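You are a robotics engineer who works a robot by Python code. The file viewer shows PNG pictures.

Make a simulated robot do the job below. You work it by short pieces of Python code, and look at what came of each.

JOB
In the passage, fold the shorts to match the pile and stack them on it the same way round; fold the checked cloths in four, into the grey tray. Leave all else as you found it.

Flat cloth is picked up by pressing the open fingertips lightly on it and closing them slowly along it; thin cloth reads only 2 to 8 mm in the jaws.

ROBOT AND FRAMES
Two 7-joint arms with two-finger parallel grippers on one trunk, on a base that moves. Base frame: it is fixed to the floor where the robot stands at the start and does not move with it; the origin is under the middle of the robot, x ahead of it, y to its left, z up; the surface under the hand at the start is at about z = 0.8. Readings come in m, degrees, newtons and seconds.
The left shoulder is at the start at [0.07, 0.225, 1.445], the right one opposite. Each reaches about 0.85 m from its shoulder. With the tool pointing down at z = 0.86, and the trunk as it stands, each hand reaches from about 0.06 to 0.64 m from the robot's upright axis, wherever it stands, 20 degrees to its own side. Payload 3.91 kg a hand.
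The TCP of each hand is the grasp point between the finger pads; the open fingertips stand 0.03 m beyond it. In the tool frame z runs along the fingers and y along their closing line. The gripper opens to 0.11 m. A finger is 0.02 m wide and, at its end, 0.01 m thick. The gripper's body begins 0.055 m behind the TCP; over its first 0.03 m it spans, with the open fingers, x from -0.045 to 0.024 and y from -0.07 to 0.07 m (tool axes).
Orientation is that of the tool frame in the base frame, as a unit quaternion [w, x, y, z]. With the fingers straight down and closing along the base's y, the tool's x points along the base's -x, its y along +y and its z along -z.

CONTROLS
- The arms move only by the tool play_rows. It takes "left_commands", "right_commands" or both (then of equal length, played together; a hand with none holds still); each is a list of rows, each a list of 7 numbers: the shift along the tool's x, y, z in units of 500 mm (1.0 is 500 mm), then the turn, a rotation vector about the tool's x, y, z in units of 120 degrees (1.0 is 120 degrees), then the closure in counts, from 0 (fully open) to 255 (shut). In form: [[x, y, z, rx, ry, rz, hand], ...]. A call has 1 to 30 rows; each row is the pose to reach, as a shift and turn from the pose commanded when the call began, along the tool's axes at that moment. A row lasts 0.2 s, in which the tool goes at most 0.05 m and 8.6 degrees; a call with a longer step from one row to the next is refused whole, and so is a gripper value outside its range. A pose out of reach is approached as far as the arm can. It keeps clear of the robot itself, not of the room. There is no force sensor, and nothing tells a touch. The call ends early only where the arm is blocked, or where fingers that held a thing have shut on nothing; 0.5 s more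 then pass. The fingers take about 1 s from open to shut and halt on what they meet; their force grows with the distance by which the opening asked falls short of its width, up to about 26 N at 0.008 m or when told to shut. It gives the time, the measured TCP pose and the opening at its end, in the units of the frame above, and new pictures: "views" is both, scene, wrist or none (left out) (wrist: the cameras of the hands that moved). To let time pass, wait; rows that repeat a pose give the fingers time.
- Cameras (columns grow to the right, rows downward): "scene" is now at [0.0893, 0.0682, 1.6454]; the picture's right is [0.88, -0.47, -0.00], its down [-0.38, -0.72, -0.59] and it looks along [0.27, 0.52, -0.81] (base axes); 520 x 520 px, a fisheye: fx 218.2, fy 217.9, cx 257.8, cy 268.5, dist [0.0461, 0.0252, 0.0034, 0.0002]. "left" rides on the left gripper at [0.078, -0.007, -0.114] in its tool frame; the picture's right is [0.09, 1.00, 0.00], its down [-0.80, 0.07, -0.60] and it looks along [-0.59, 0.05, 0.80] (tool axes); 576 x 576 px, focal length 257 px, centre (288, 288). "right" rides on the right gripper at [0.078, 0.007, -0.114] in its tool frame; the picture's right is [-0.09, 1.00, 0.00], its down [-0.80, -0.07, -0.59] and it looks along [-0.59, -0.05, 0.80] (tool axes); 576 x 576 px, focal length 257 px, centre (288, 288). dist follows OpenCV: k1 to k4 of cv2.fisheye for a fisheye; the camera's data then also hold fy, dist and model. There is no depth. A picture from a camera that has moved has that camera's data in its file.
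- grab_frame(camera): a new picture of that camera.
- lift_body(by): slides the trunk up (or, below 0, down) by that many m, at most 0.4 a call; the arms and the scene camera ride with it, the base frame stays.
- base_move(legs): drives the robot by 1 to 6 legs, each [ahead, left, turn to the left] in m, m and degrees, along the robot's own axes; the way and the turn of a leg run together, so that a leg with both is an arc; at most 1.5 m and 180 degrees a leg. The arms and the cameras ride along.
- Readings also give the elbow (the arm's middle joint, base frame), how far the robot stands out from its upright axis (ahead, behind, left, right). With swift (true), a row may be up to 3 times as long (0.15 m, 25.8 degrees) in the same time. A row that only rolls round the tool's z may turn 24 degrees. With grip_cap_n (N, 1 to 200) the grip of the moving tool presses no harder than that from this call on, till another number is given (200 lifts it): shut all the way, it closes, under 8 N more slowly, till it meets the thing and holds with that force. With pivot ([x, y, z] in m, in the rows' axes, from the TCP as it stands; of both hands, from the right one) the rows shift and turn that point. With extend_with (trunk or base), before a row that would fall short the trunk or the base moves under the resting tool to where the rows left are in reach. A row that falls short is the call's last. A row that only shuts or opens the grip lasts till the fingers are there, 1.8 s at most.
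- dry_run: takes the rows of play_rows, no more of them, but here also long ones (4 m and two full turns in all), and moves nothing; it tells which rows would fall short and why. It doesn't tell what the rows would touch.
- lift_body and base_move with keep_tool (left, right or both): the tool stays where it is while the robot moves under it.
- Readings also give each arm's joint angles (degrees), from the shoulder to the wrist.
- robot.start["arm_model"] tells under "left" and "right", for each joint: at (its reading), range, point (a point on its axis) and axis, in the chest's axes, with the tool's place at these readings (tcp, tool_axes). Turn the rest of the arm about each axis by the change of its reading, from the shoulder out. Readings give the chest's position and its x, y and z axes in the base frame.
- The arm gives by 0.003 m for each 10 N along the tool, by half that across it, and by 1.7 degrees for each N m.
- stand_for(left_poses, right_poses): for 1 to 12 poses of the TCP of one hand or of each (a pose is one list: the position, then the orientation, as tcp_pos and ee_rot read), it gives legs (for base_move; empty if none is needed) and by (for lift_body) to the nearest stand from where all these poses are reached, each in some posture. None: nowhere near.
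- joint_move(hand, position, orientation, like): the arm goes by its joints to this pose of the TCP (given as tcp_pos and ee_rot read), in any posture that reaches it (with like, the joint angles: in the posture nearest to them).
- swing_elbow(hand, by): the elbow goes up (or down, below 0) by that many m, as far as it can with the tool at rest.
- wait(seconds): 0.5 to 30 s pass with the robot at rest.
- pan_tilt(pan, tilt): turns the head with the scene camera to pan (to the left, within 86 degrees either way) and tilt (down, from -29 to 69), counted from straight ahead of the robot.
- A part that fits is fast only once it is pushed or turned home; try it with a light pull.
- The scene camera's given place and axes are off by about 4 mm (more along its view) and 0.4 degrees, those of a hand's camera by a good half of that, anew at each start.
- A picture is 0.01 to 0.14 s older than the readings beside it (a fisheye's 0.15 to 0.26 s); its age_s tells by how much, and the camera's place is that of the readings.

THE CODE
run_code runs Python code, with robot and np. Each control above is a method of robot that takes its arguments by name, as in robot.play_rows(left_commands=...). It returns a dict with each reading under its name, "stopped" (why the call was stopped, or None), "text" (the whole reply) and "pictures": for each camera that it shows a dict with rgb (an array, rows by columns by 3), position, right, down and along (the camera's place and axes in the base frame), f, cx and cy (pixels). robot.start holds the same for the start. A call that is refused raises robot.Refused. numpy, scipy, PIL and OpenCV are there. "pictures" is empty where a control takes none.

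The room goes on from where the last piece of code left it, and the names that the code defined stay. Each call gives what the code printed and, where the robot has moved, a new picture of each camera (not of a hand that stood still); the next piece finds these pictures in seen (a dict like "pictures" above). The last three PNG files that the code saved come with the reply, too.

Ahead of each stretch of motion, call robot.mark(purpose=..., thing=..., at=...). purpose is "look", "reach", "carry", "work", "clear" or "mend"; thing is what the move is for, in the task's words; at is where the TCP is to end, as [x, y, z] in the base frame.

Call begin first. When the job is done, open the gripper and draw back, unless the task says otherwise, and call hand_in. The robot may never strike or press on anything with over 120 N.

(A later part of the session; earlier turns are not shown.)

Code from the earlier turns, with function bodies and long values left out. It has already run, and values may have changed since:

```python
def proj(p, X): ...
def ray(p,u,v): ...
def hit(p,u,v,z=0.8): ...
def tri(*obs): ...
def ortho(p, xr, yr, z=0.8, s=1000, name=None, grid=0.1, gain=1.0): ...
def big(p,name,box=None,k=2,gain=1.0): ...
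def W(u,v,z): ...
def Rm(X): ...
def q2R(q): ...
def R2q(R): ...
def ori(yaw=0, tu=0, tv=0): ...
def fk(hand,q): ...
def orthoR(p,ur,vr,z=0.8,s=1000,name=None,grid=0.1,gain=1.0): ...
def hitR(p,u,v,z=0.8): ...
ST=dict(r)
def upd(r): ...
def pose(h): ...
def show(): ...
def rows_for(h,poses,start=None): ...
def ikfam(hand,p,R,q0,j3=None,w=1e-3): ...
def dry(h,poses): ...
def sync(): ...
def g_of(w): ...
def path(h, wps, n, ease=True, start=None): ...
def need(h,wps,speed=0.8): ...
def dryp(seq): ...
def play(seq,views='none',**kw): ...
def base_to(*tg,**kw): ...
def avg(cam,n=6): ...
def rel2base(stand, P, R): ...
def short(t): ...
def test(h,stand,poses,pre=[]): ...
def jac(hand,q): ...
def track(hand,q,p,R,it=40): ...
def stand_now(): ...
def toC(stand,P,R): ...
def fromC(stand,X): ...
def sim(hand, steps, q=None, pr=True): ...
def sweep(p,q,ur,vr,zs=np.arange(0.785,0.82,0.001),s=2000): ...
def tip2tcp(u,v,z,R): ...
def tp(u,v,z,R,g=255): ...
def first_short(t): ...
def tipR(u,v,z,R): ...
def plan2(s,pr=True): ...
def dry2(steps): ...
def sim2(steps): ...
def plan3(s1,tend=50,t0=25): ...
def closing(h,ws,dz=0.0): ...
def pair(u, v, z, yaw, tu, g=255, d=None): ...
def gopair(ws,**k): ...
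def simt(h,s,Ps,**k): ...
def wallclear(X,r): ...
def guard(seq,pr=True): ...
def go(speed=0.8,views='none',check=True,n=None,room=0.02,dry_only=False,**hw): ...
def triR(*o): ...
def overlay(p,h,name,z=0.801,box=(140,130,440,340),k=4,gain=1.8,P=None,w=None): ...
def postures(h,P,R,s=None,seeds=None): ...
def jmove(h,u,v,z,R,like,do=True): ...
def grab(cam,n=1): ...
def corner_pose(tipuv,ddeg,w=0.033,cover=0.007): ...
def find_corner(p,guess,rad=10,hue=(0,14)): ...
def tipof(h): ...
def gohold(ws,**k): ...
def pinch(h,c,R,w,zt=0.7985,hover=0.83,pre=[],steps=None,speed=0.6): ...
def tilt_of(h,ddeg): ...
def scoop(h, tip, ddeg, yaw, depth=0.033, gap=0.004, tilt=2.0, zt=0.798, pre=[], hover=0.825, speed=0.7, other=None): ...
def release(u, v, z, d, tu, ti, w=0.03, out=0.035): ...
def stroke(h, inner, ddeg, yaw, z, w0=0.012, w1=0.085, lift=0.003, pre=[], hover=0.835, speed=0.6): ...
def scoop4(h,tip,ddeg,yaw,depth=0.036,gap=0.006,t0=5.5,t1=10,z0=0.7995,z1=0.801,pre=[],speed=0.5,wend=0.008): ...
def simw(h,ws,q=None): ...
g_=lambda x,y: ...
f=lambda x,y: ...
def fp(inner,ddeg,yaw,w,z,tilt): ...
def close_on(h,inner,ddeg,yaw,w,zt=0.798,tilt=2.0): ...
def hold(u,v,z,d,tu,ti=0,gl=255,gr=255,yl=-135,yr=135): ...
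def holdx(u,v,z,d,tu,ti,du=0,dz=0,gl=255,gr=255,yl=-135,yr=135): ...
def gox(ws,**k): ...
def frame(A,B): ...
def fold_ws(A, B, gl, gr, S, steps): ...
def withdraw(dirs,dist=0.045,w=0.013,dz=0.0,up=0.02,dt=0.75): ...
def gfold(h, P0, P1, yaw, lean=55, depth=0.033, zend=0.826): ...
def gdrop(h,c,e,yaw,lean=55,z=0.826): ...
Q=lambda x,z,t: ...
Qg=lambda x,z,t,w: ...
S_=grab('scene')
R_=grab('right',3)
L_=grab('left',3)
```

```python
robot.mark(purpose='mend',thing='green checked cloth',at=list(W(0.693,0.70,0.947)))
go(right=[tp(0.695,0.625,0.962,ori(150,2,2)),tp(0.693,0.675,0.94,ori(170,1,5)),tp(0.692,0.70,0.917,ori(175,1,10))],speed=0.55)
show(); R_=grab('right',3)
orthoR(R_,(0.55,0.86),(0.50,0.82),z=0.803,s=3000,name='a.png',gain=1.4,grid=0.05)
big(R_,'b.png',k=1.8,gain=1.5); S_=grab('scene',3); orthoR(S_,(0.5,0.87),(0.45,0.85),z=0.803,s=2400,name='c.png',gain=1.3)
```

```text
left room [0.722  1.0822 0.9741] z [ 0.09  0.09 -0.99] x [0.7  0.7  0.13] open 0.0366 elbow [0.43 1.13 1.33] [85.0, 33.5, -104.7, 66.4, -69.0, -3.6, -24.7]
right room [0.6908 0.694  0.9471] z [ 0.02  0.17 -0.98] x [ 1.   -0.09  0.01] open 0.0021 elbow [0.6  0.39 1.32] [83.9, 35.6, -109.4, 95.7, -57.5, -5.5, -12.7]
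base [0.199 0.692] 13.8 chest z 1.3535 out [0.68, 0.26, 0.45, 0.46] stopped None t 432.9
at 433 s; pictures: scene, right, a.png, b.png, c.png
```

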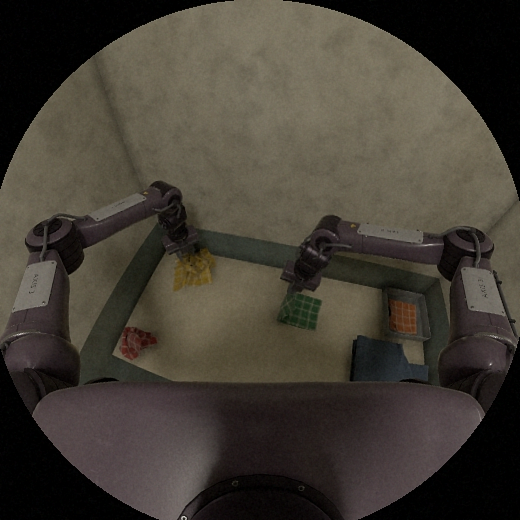

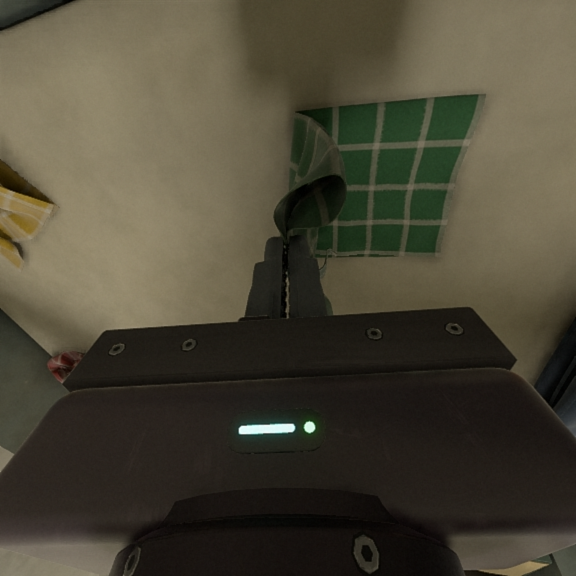

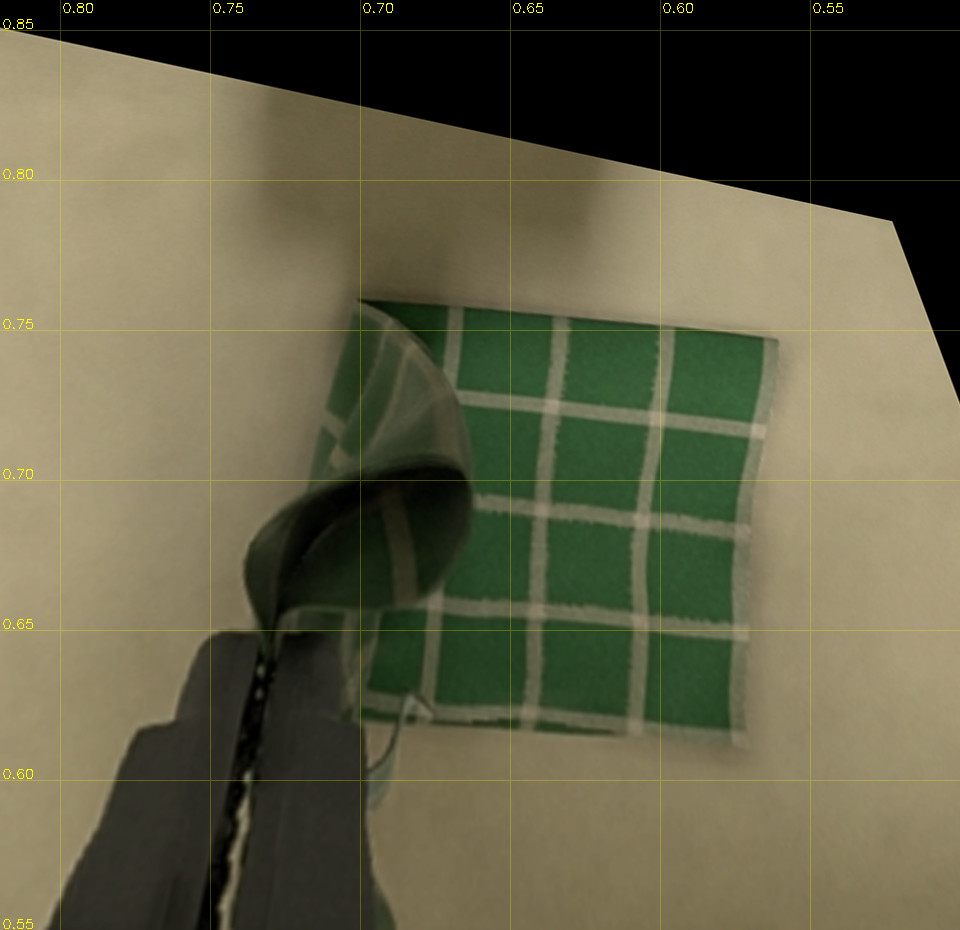

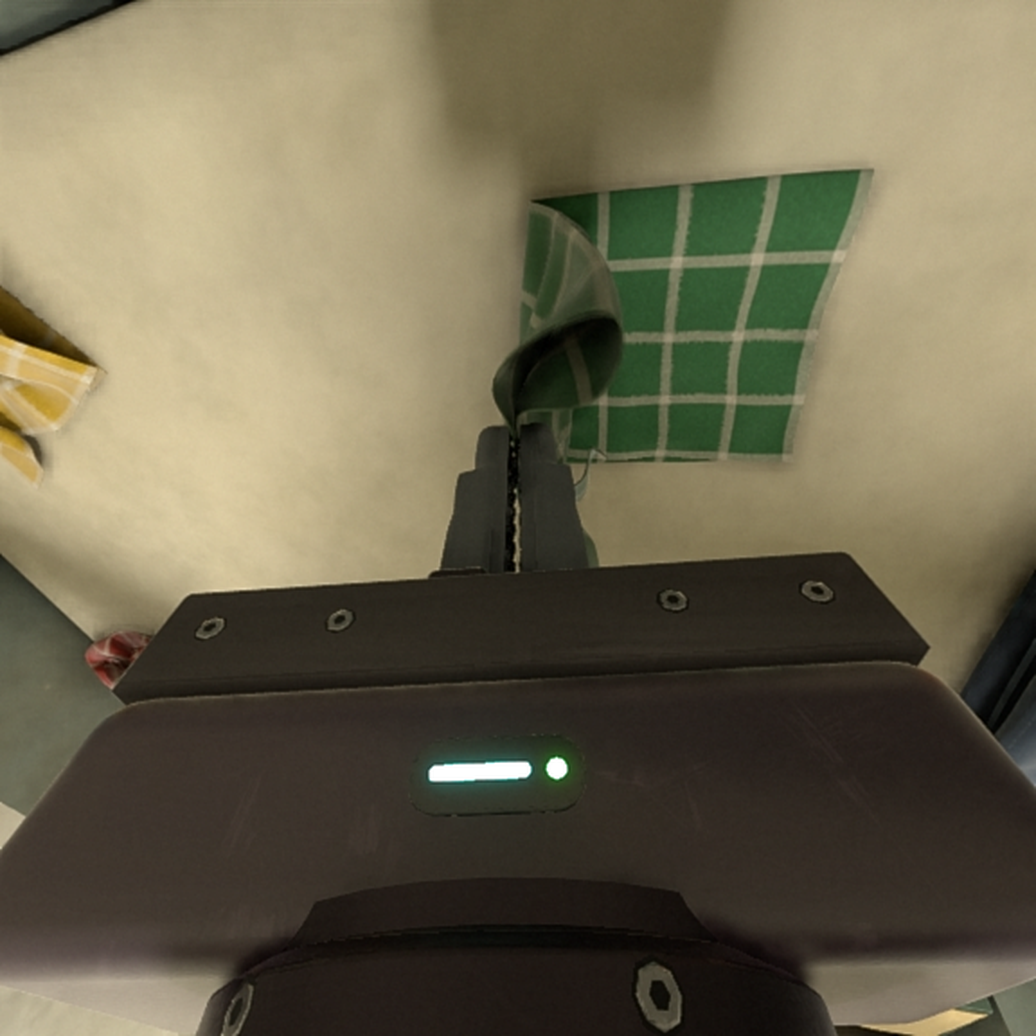

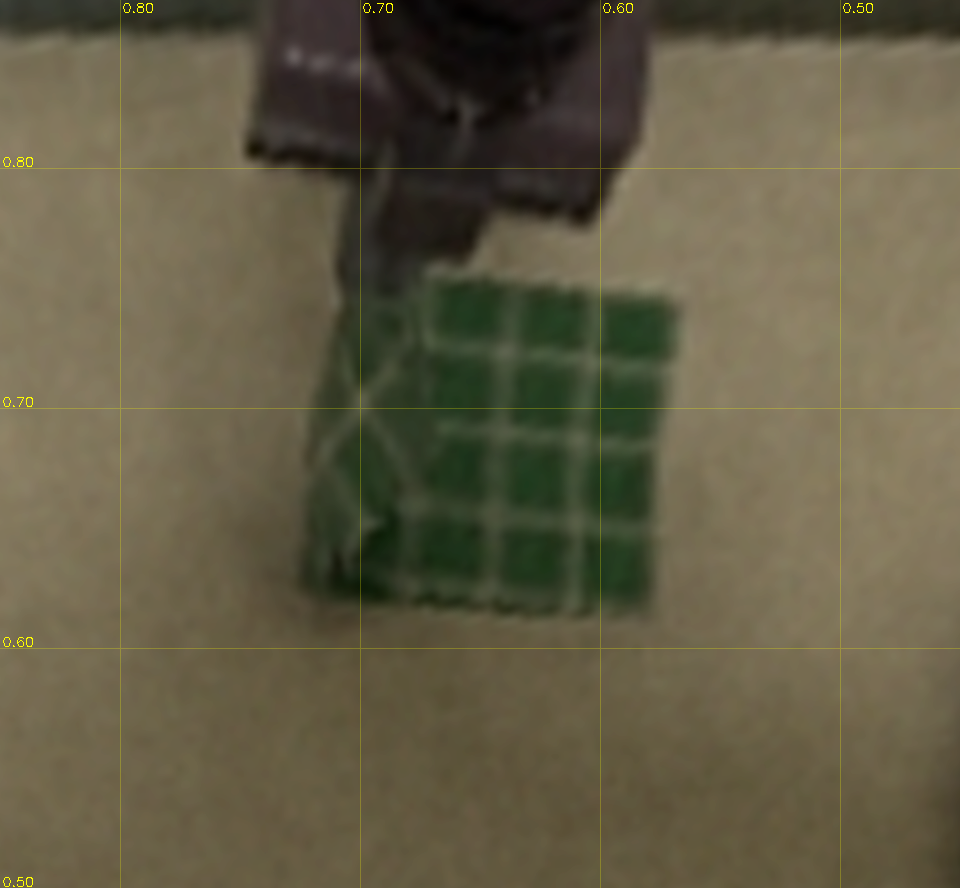

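```python
S_=grab('scene',6); big(S_,'a.png',box=(265,260,335,340),k=12,gain=2.0)
big(R_,'b.png',box=(240,90,400,330),k=4.5,gain=1.8)
L_=grab('left',2); big(L_,'c.png',k=1.6,gain=1.3)
```

```text
at 433 s; pictures: a.png, b.png, c.png
```

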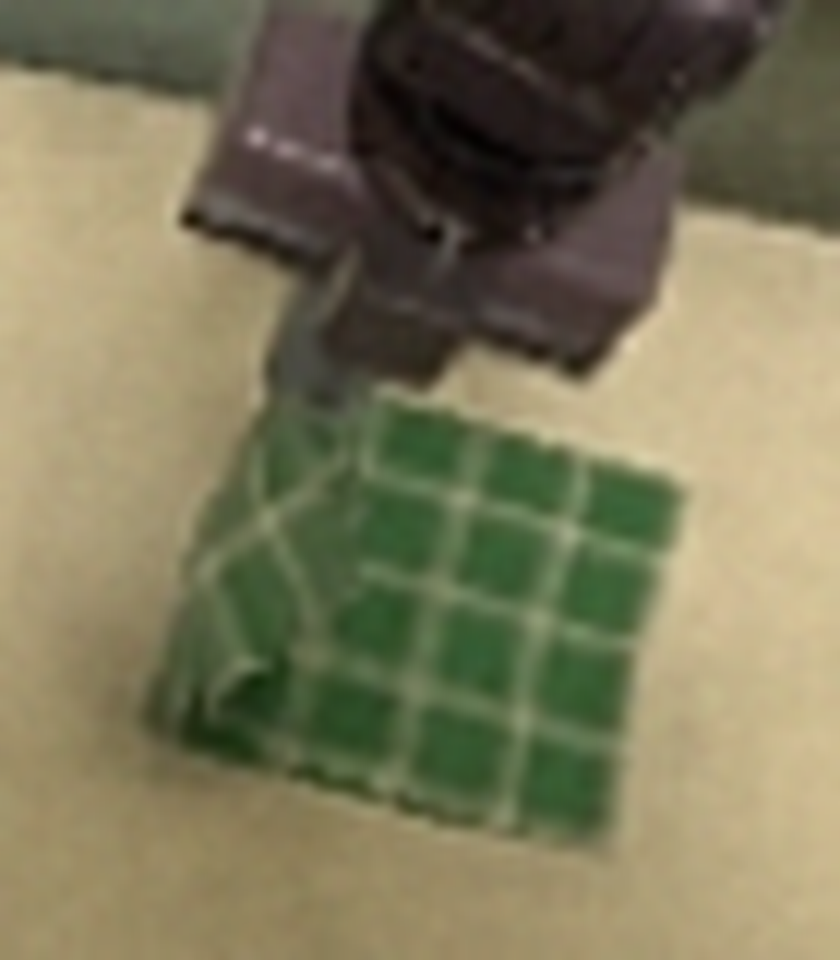

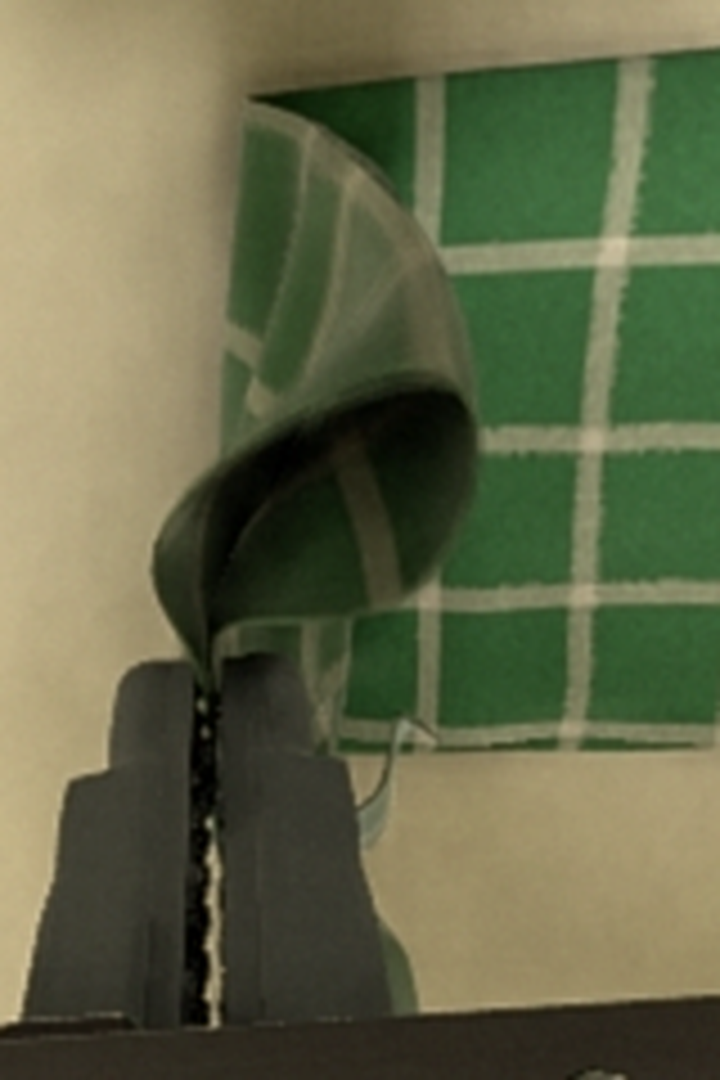

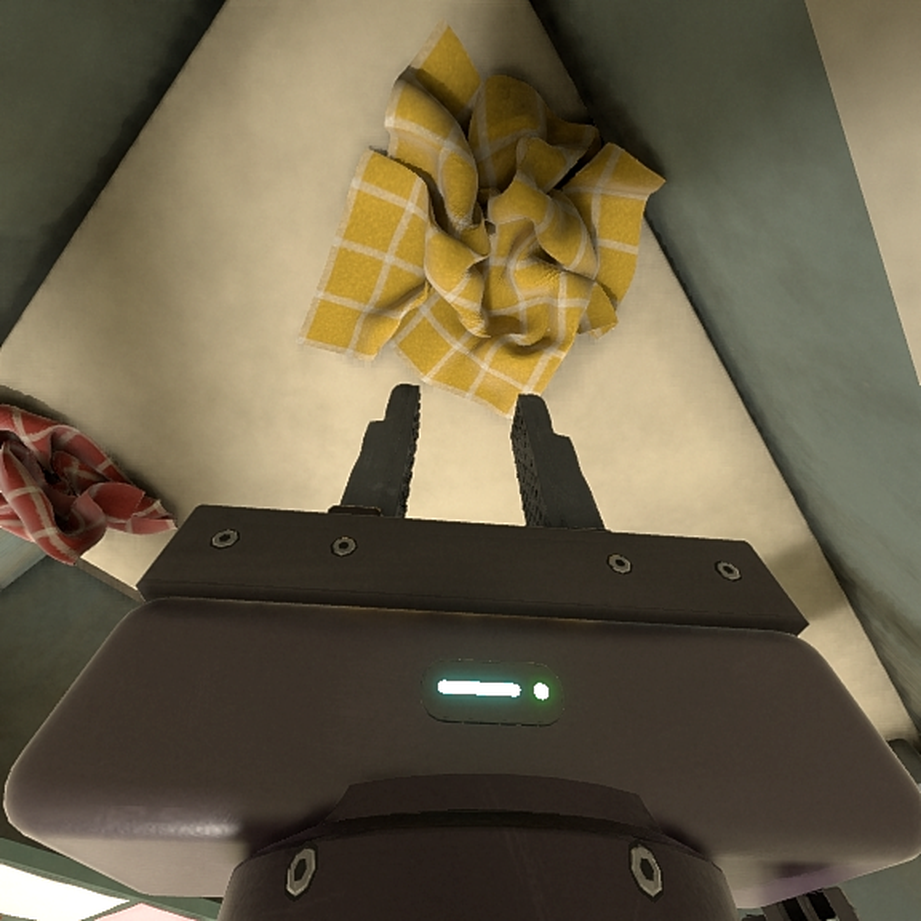

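```python
e=np.array([0.09,0.996]); Q=lambda x,z,t,g=255,du=0: tp(0.68+e[0]*x+du,0.569+e[1]*x,z,ori(175,t*e[0],t*e[1]),g)
robot.mark(purpose='work',thing='green checked cloth',at=list(W(0.683,0.59,0.89)))
go(right=[Q(0.10,0.917,16),Q(0.062,0.903,24),Q(0.03,0.872,32)],speed=0.5)
show(); R_=grab('right',3)
big(R_,'b.png',box=(120,0,520,340),k=2.8,gain=1.6); S_=grab('scene',6); big(S_,'a.png',box=(265,265,345,345),k=12,gain=2.0)
```

```text
left room [0.7219 1.0811 0.9745] z [ 0.09  0.09 -0.99] x [0.7  0.7  0.12] open 0.0366 elbow [0.43 1.13 1.33] [85.0, 33.4, -104.7, 66.2, -69.0, -3.6, -24.8]
right room [0.6812 0.5814 0.8971] z [ 0.05  0.53 -0.85] x [ 1.   -0.09  0.  ] open 0.0021 elbow [0.52 0.27 1.3 ] [71.5, 63.9, -112.2, 99.6, -27.7, 6.4, -40.3]
base [0.199 0.692] 13.8 chest z 1.3535 out [0.68, 0.26, 0.45, 0.56] stopped None t 435.3
at 436 s; pictures: scene, right, b.png, a.png
```

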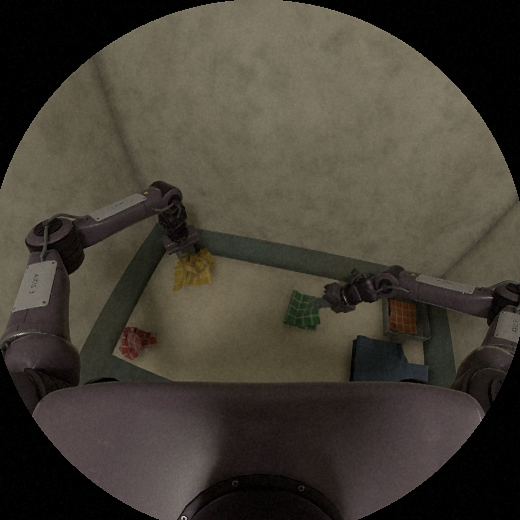

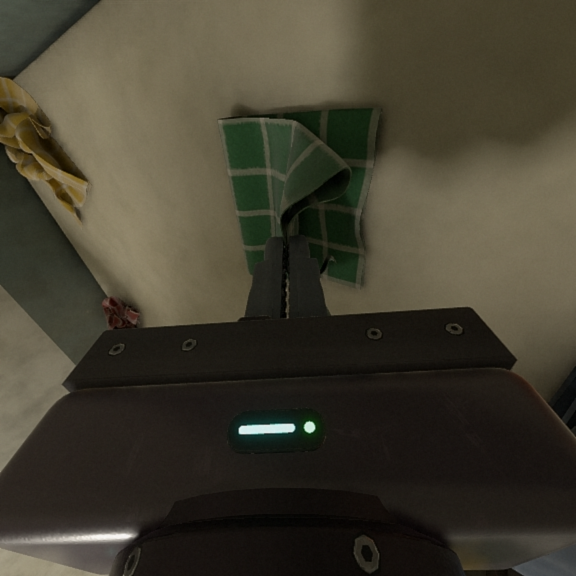

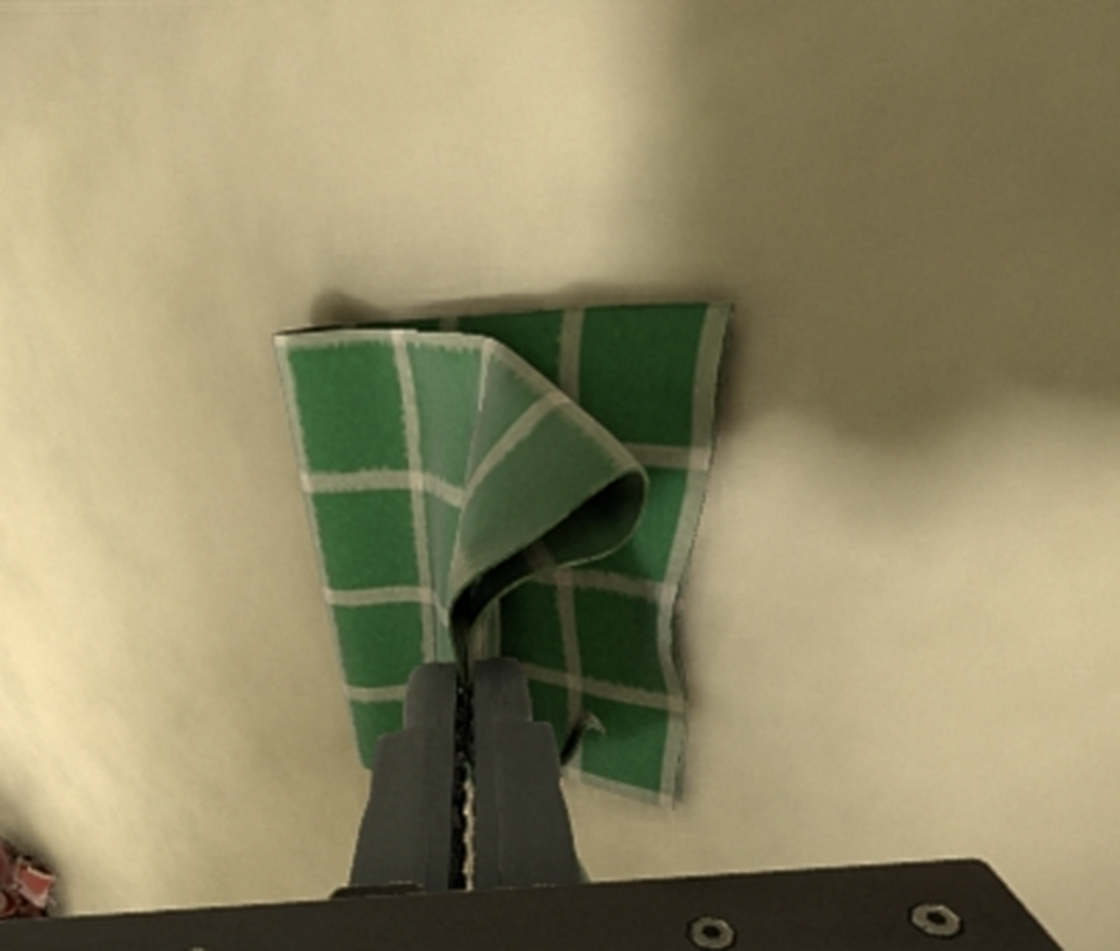

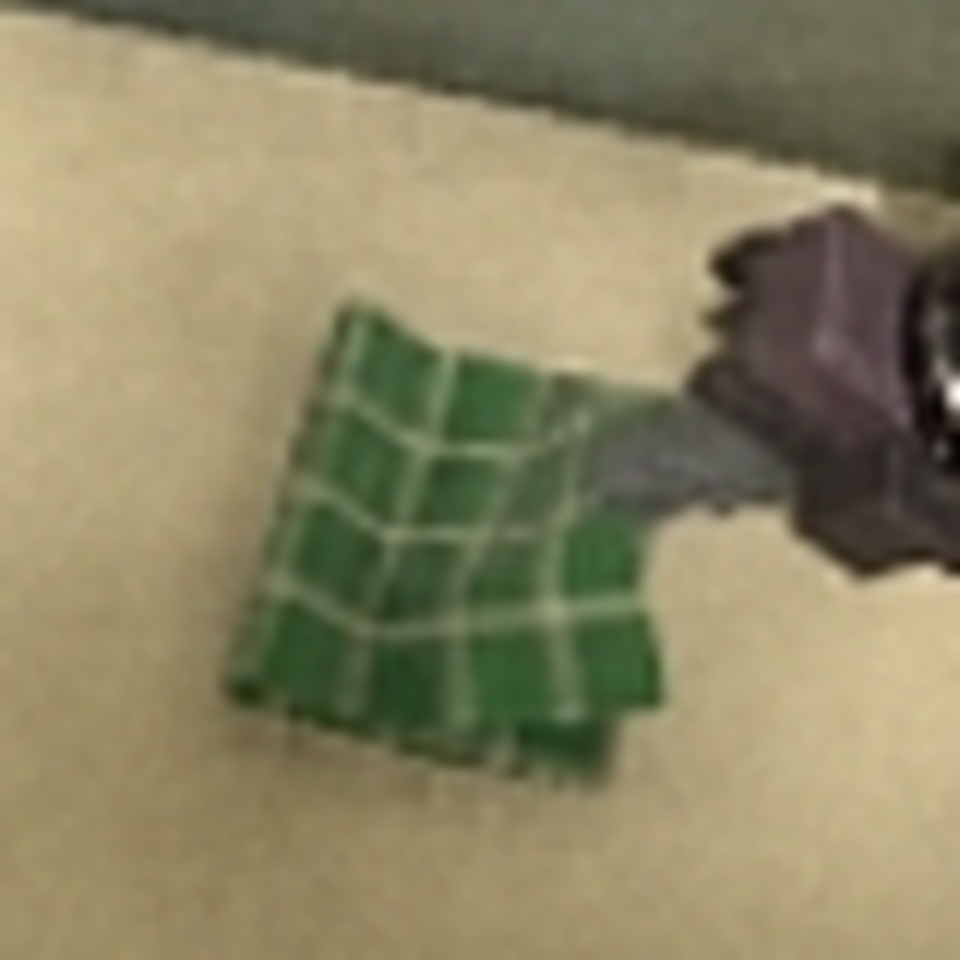

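```python
robot.mark(purpose='work',thing='green checked cloth',at=list(W(0.68,0.555,0.845)))
go(right=[Q(0.012,0.846,35),Q(0.003,0.82,36)],speed=0.35)
show(); R_=grab('right',3)
big(R_,'b.png',box=(120,0,520,340),k=2.8,gain=1.6); S_=grab('scene',6); big(S_,'a.png',box=(265,265,345,345),k=12,gain=2.0)
orthoR(R_,(0.58,0.80),(0.52,0.76),z=0.806,s=4000,name='c.png',gain=1.5,grid=0.05)
```

```text
left room [0.7221 1.0814 0.9744] z [ 0.09  0.09 -0.99] x [0.7  0.7  0.12] open 0.0366 elbow [0.43 1.13 1.33] [84.9, 33.4, -104.8, 66.1, -68.9, -3.6, -24.8]
right room [0.6792 0.5538 0.8441] z [ 0.06  0.59 -0.81] x [ 1.   -0.09  0.  ] open 0.0021 elbow [0.52 0.27 1.28] [64.5, 61.8, -115.5, 89.7, -16.1, 14.4, -45.1]
base [0.199 0.692] 13.8 chest z 1.3541 out [0.68, 0.26, 0.45, 0.55] stopped None t 437.6
at 438 s; pictures: scene, right, b.png, a.png, c.png
```

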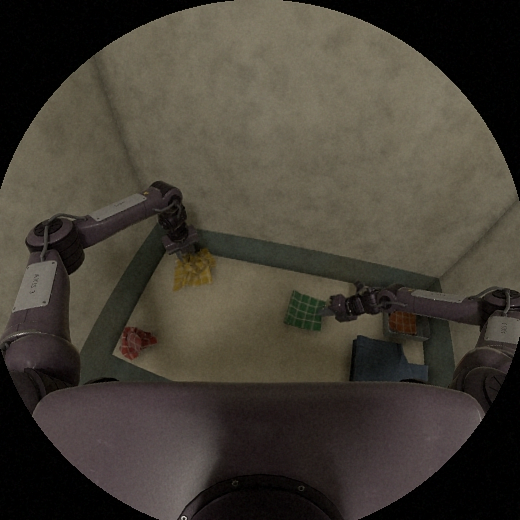

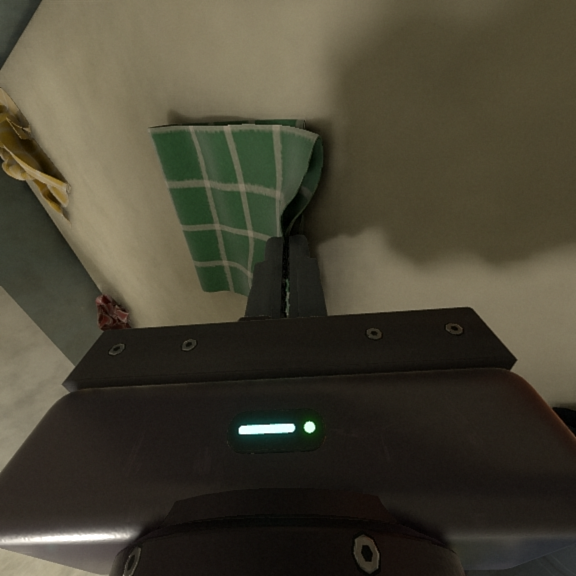

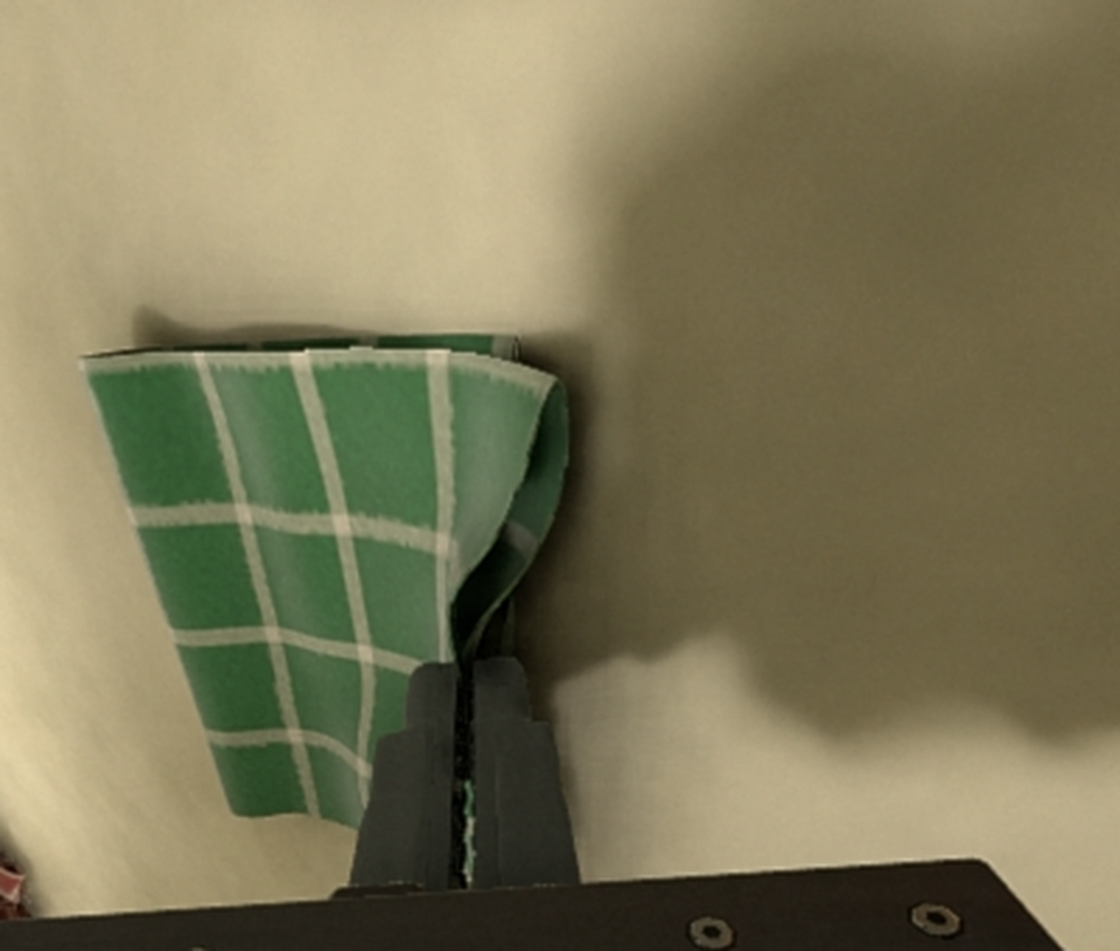

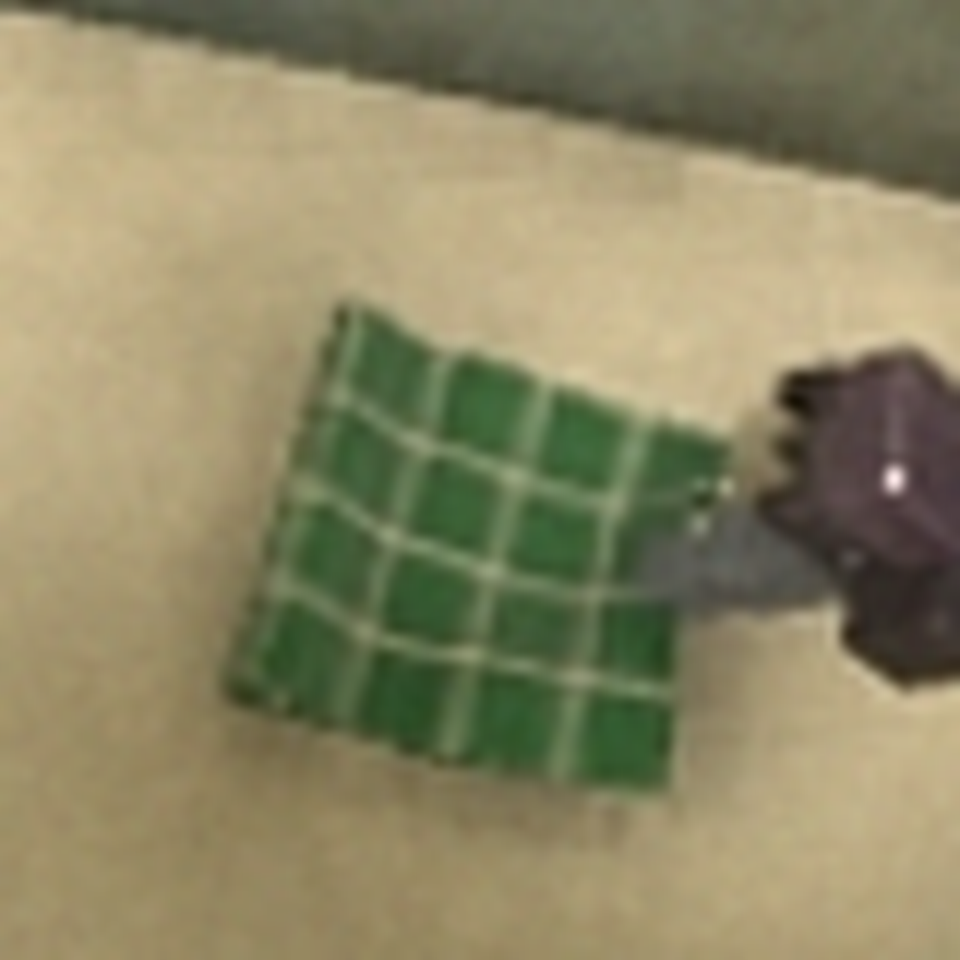

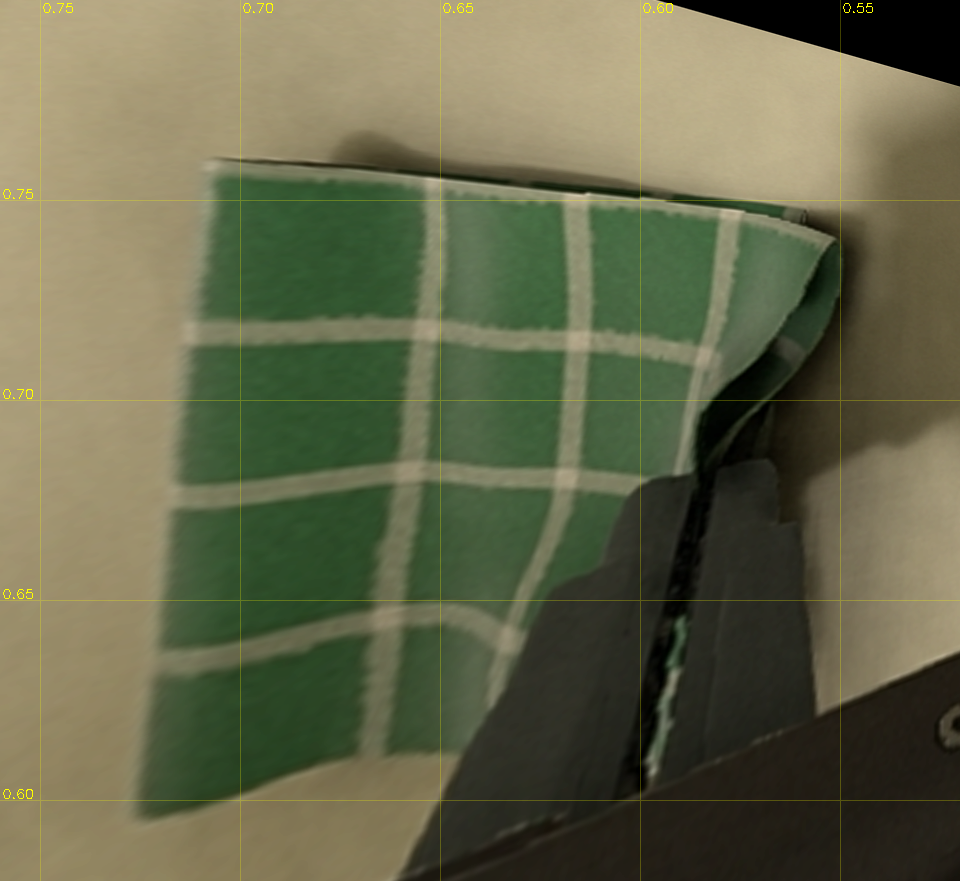

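```python
robot.mark(purpose='clear',thing='green checked cloth',at=list(W(0.679,0.56,0.885)))
rows=[Q(0.003+0.81*(w-0.002)/2,0.818+0.59*(w-0.002)/2,36,g_of(w)) for w in (0.012,0.02,0.028,0.028)]
rows+=[Q(x,z,t,g_of(0.028)) for x,z,t in((0.006,0.824,36),(-0.006,0.822,35),(-0.018,0.822,33))]
print(short(dryp({'right':rows})),guard({'right':rows}))
play({'right':rows})
go(right=[Q(-0.028,0.835,26,g_of(0.034)),Q(-0.015,0.855,14,g_of(0.044)),Q(0.008,0.858,4,g_of(0.05))],speed=0.6)
show(); R_=grab('right',3)
big(R_,'b.png',box=(60,0,460,340),k=2.8,gain=1.6); S_=grab('scene',6); big(S_,'a.png',box=(265,265,345,345),k=12,gain=2.0)
orthoR(R_,(0.58,0.80),(0.52,0.76),z=0.806,s=4000,name='c.png',gain=1.5,grid=0.05)
```

```text
right least wall room 0.092 hand row 2 end q [  67   63 -116   91  -20   13  -45]
every row is in reach 0.0923672695534743
left room [0.7218 1.0815 0.9747] z [ 0.09  0.09 -0.99] x [0.7  0.7  0.12] open 0.0366 elbow [0.43 1.13 1.33] [85.0, 33.5, -104.7, 66.4, -69.0, -3.6, -24.7]
right room [0.6804 0.5748 0.8881] z [ 0.01  0.07 -1.  ] x [ 1.   -0.09  0.  ] open 0.05 elbow [0.57 0.33 1.31] [79.9, 47.8, -115.8, 96.8, -53.4, -9.1, -24.3]
base [0.199 0.692] 13.8 chest z 1.3534 out [0.68, 0.26, 0.45, 0.51] stopped None t 441.4
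at 441 s; pictures: scene, right, b.png, a.png, c.png
```

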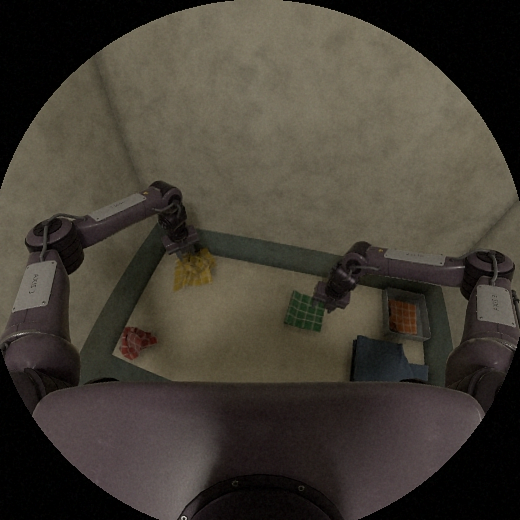

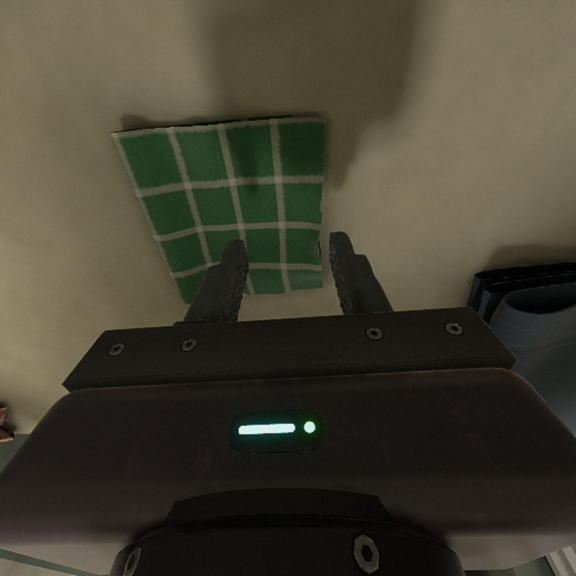

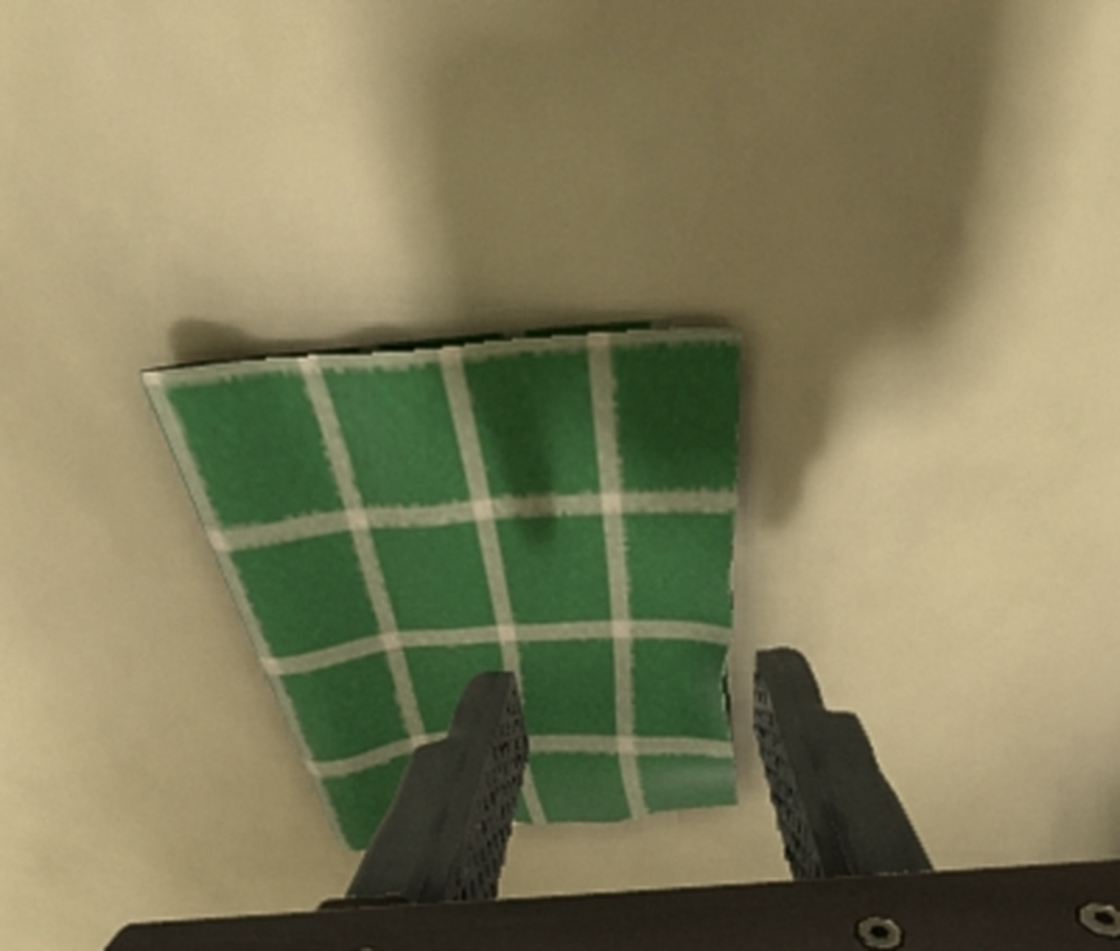

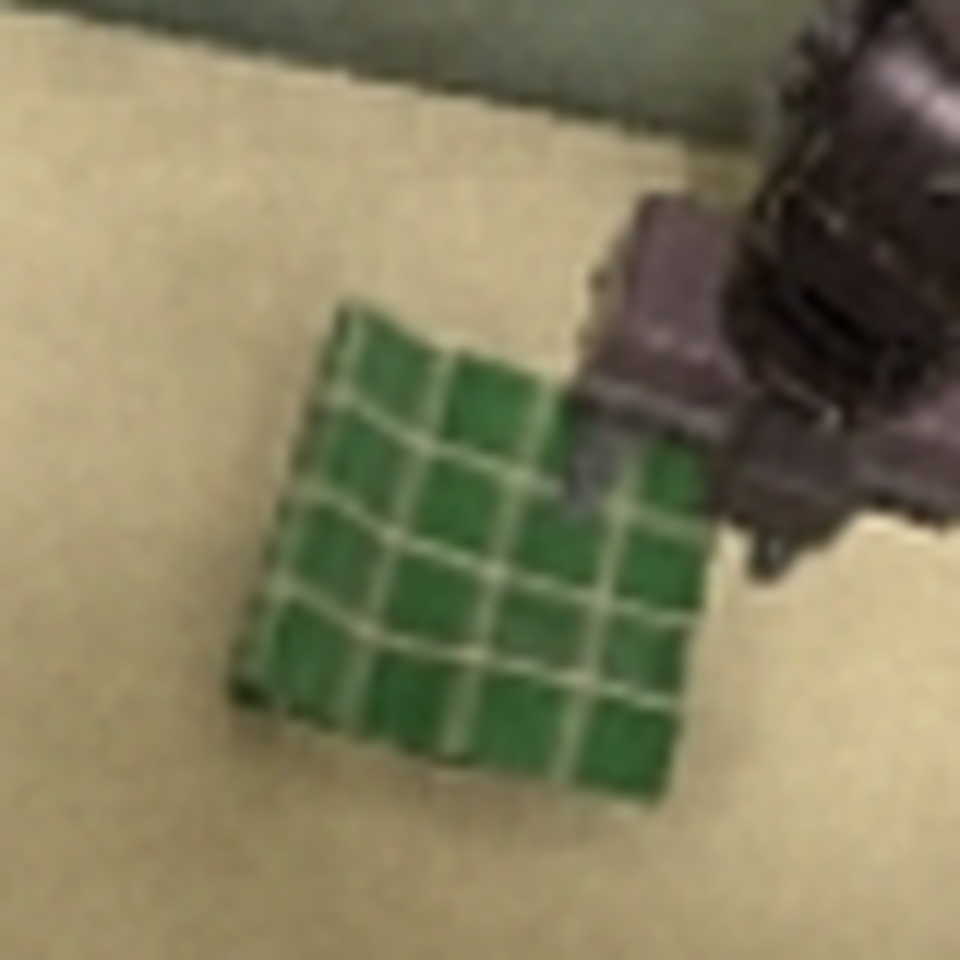

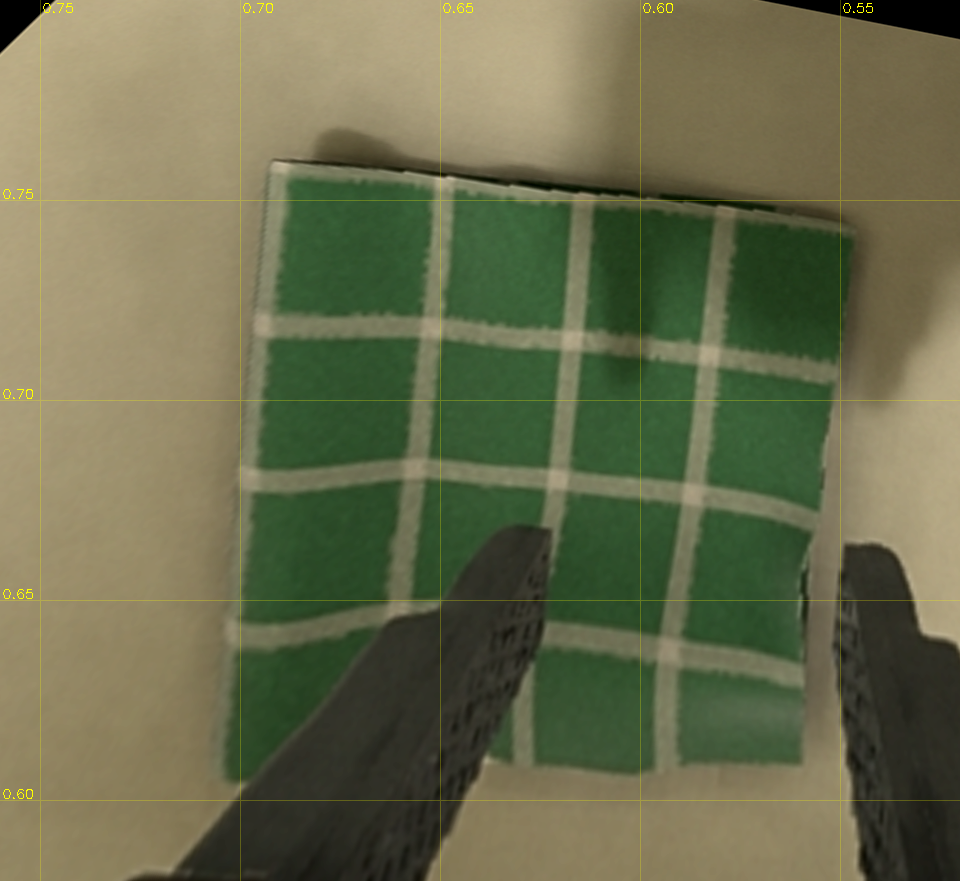

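```python
def P4(inner,ddeg,yaw,x,dh=0.003,press=0.002,dz=0,g=None):
    d=np.array([np.cos(np.radians(ddeg)),np.sin(np.radians(ddeg))]); t=min(8,np.degrees(np.arctan(dh/(x+0.01)))); c=np.array(inner)-d*x/2
    return tp(c[0],c[1],0.8+dh/2-press+dz,ori(yaw,t*d[0],t*d[1]),g_of(x) if g is None else g)
IN=np.array([0.68,0.569])+e*0.046; DD=84.8
robot.mark(purpose='reach',thing='green checked cloth',at=list(W(0.682,0.585,0.83)))
go(right=[P4(IN,DD,175,0.068,dz=0.028),P4(IN,DD,175,0.068)],speed=0.4)
print(tipof('right').round(4),tilt_of('right',DD),ST['right_opening']); a=grab('right')
play({'right':[P4(IN,DD,175,x) for x in np.linspace(0.068,0.026,12)[1:]]})
print(tipof('right').round(4),tilt_of('right',DD),ST['right_opening']); b=grab('right',2)
big(a,'a.png',box=(120,60,440,330),k=3.5,gain=1.7); big(b,'b.png',box=(120,60,440,330),k=3.5,gain=1.7)
```

```text
[0.6816 0.5813 0.8014] 1.95 0.0681
[0.6836 0.5988 0.8015] 4.01 0.0259
at 445 s; pictures: scene, right, a.png, b.png
```

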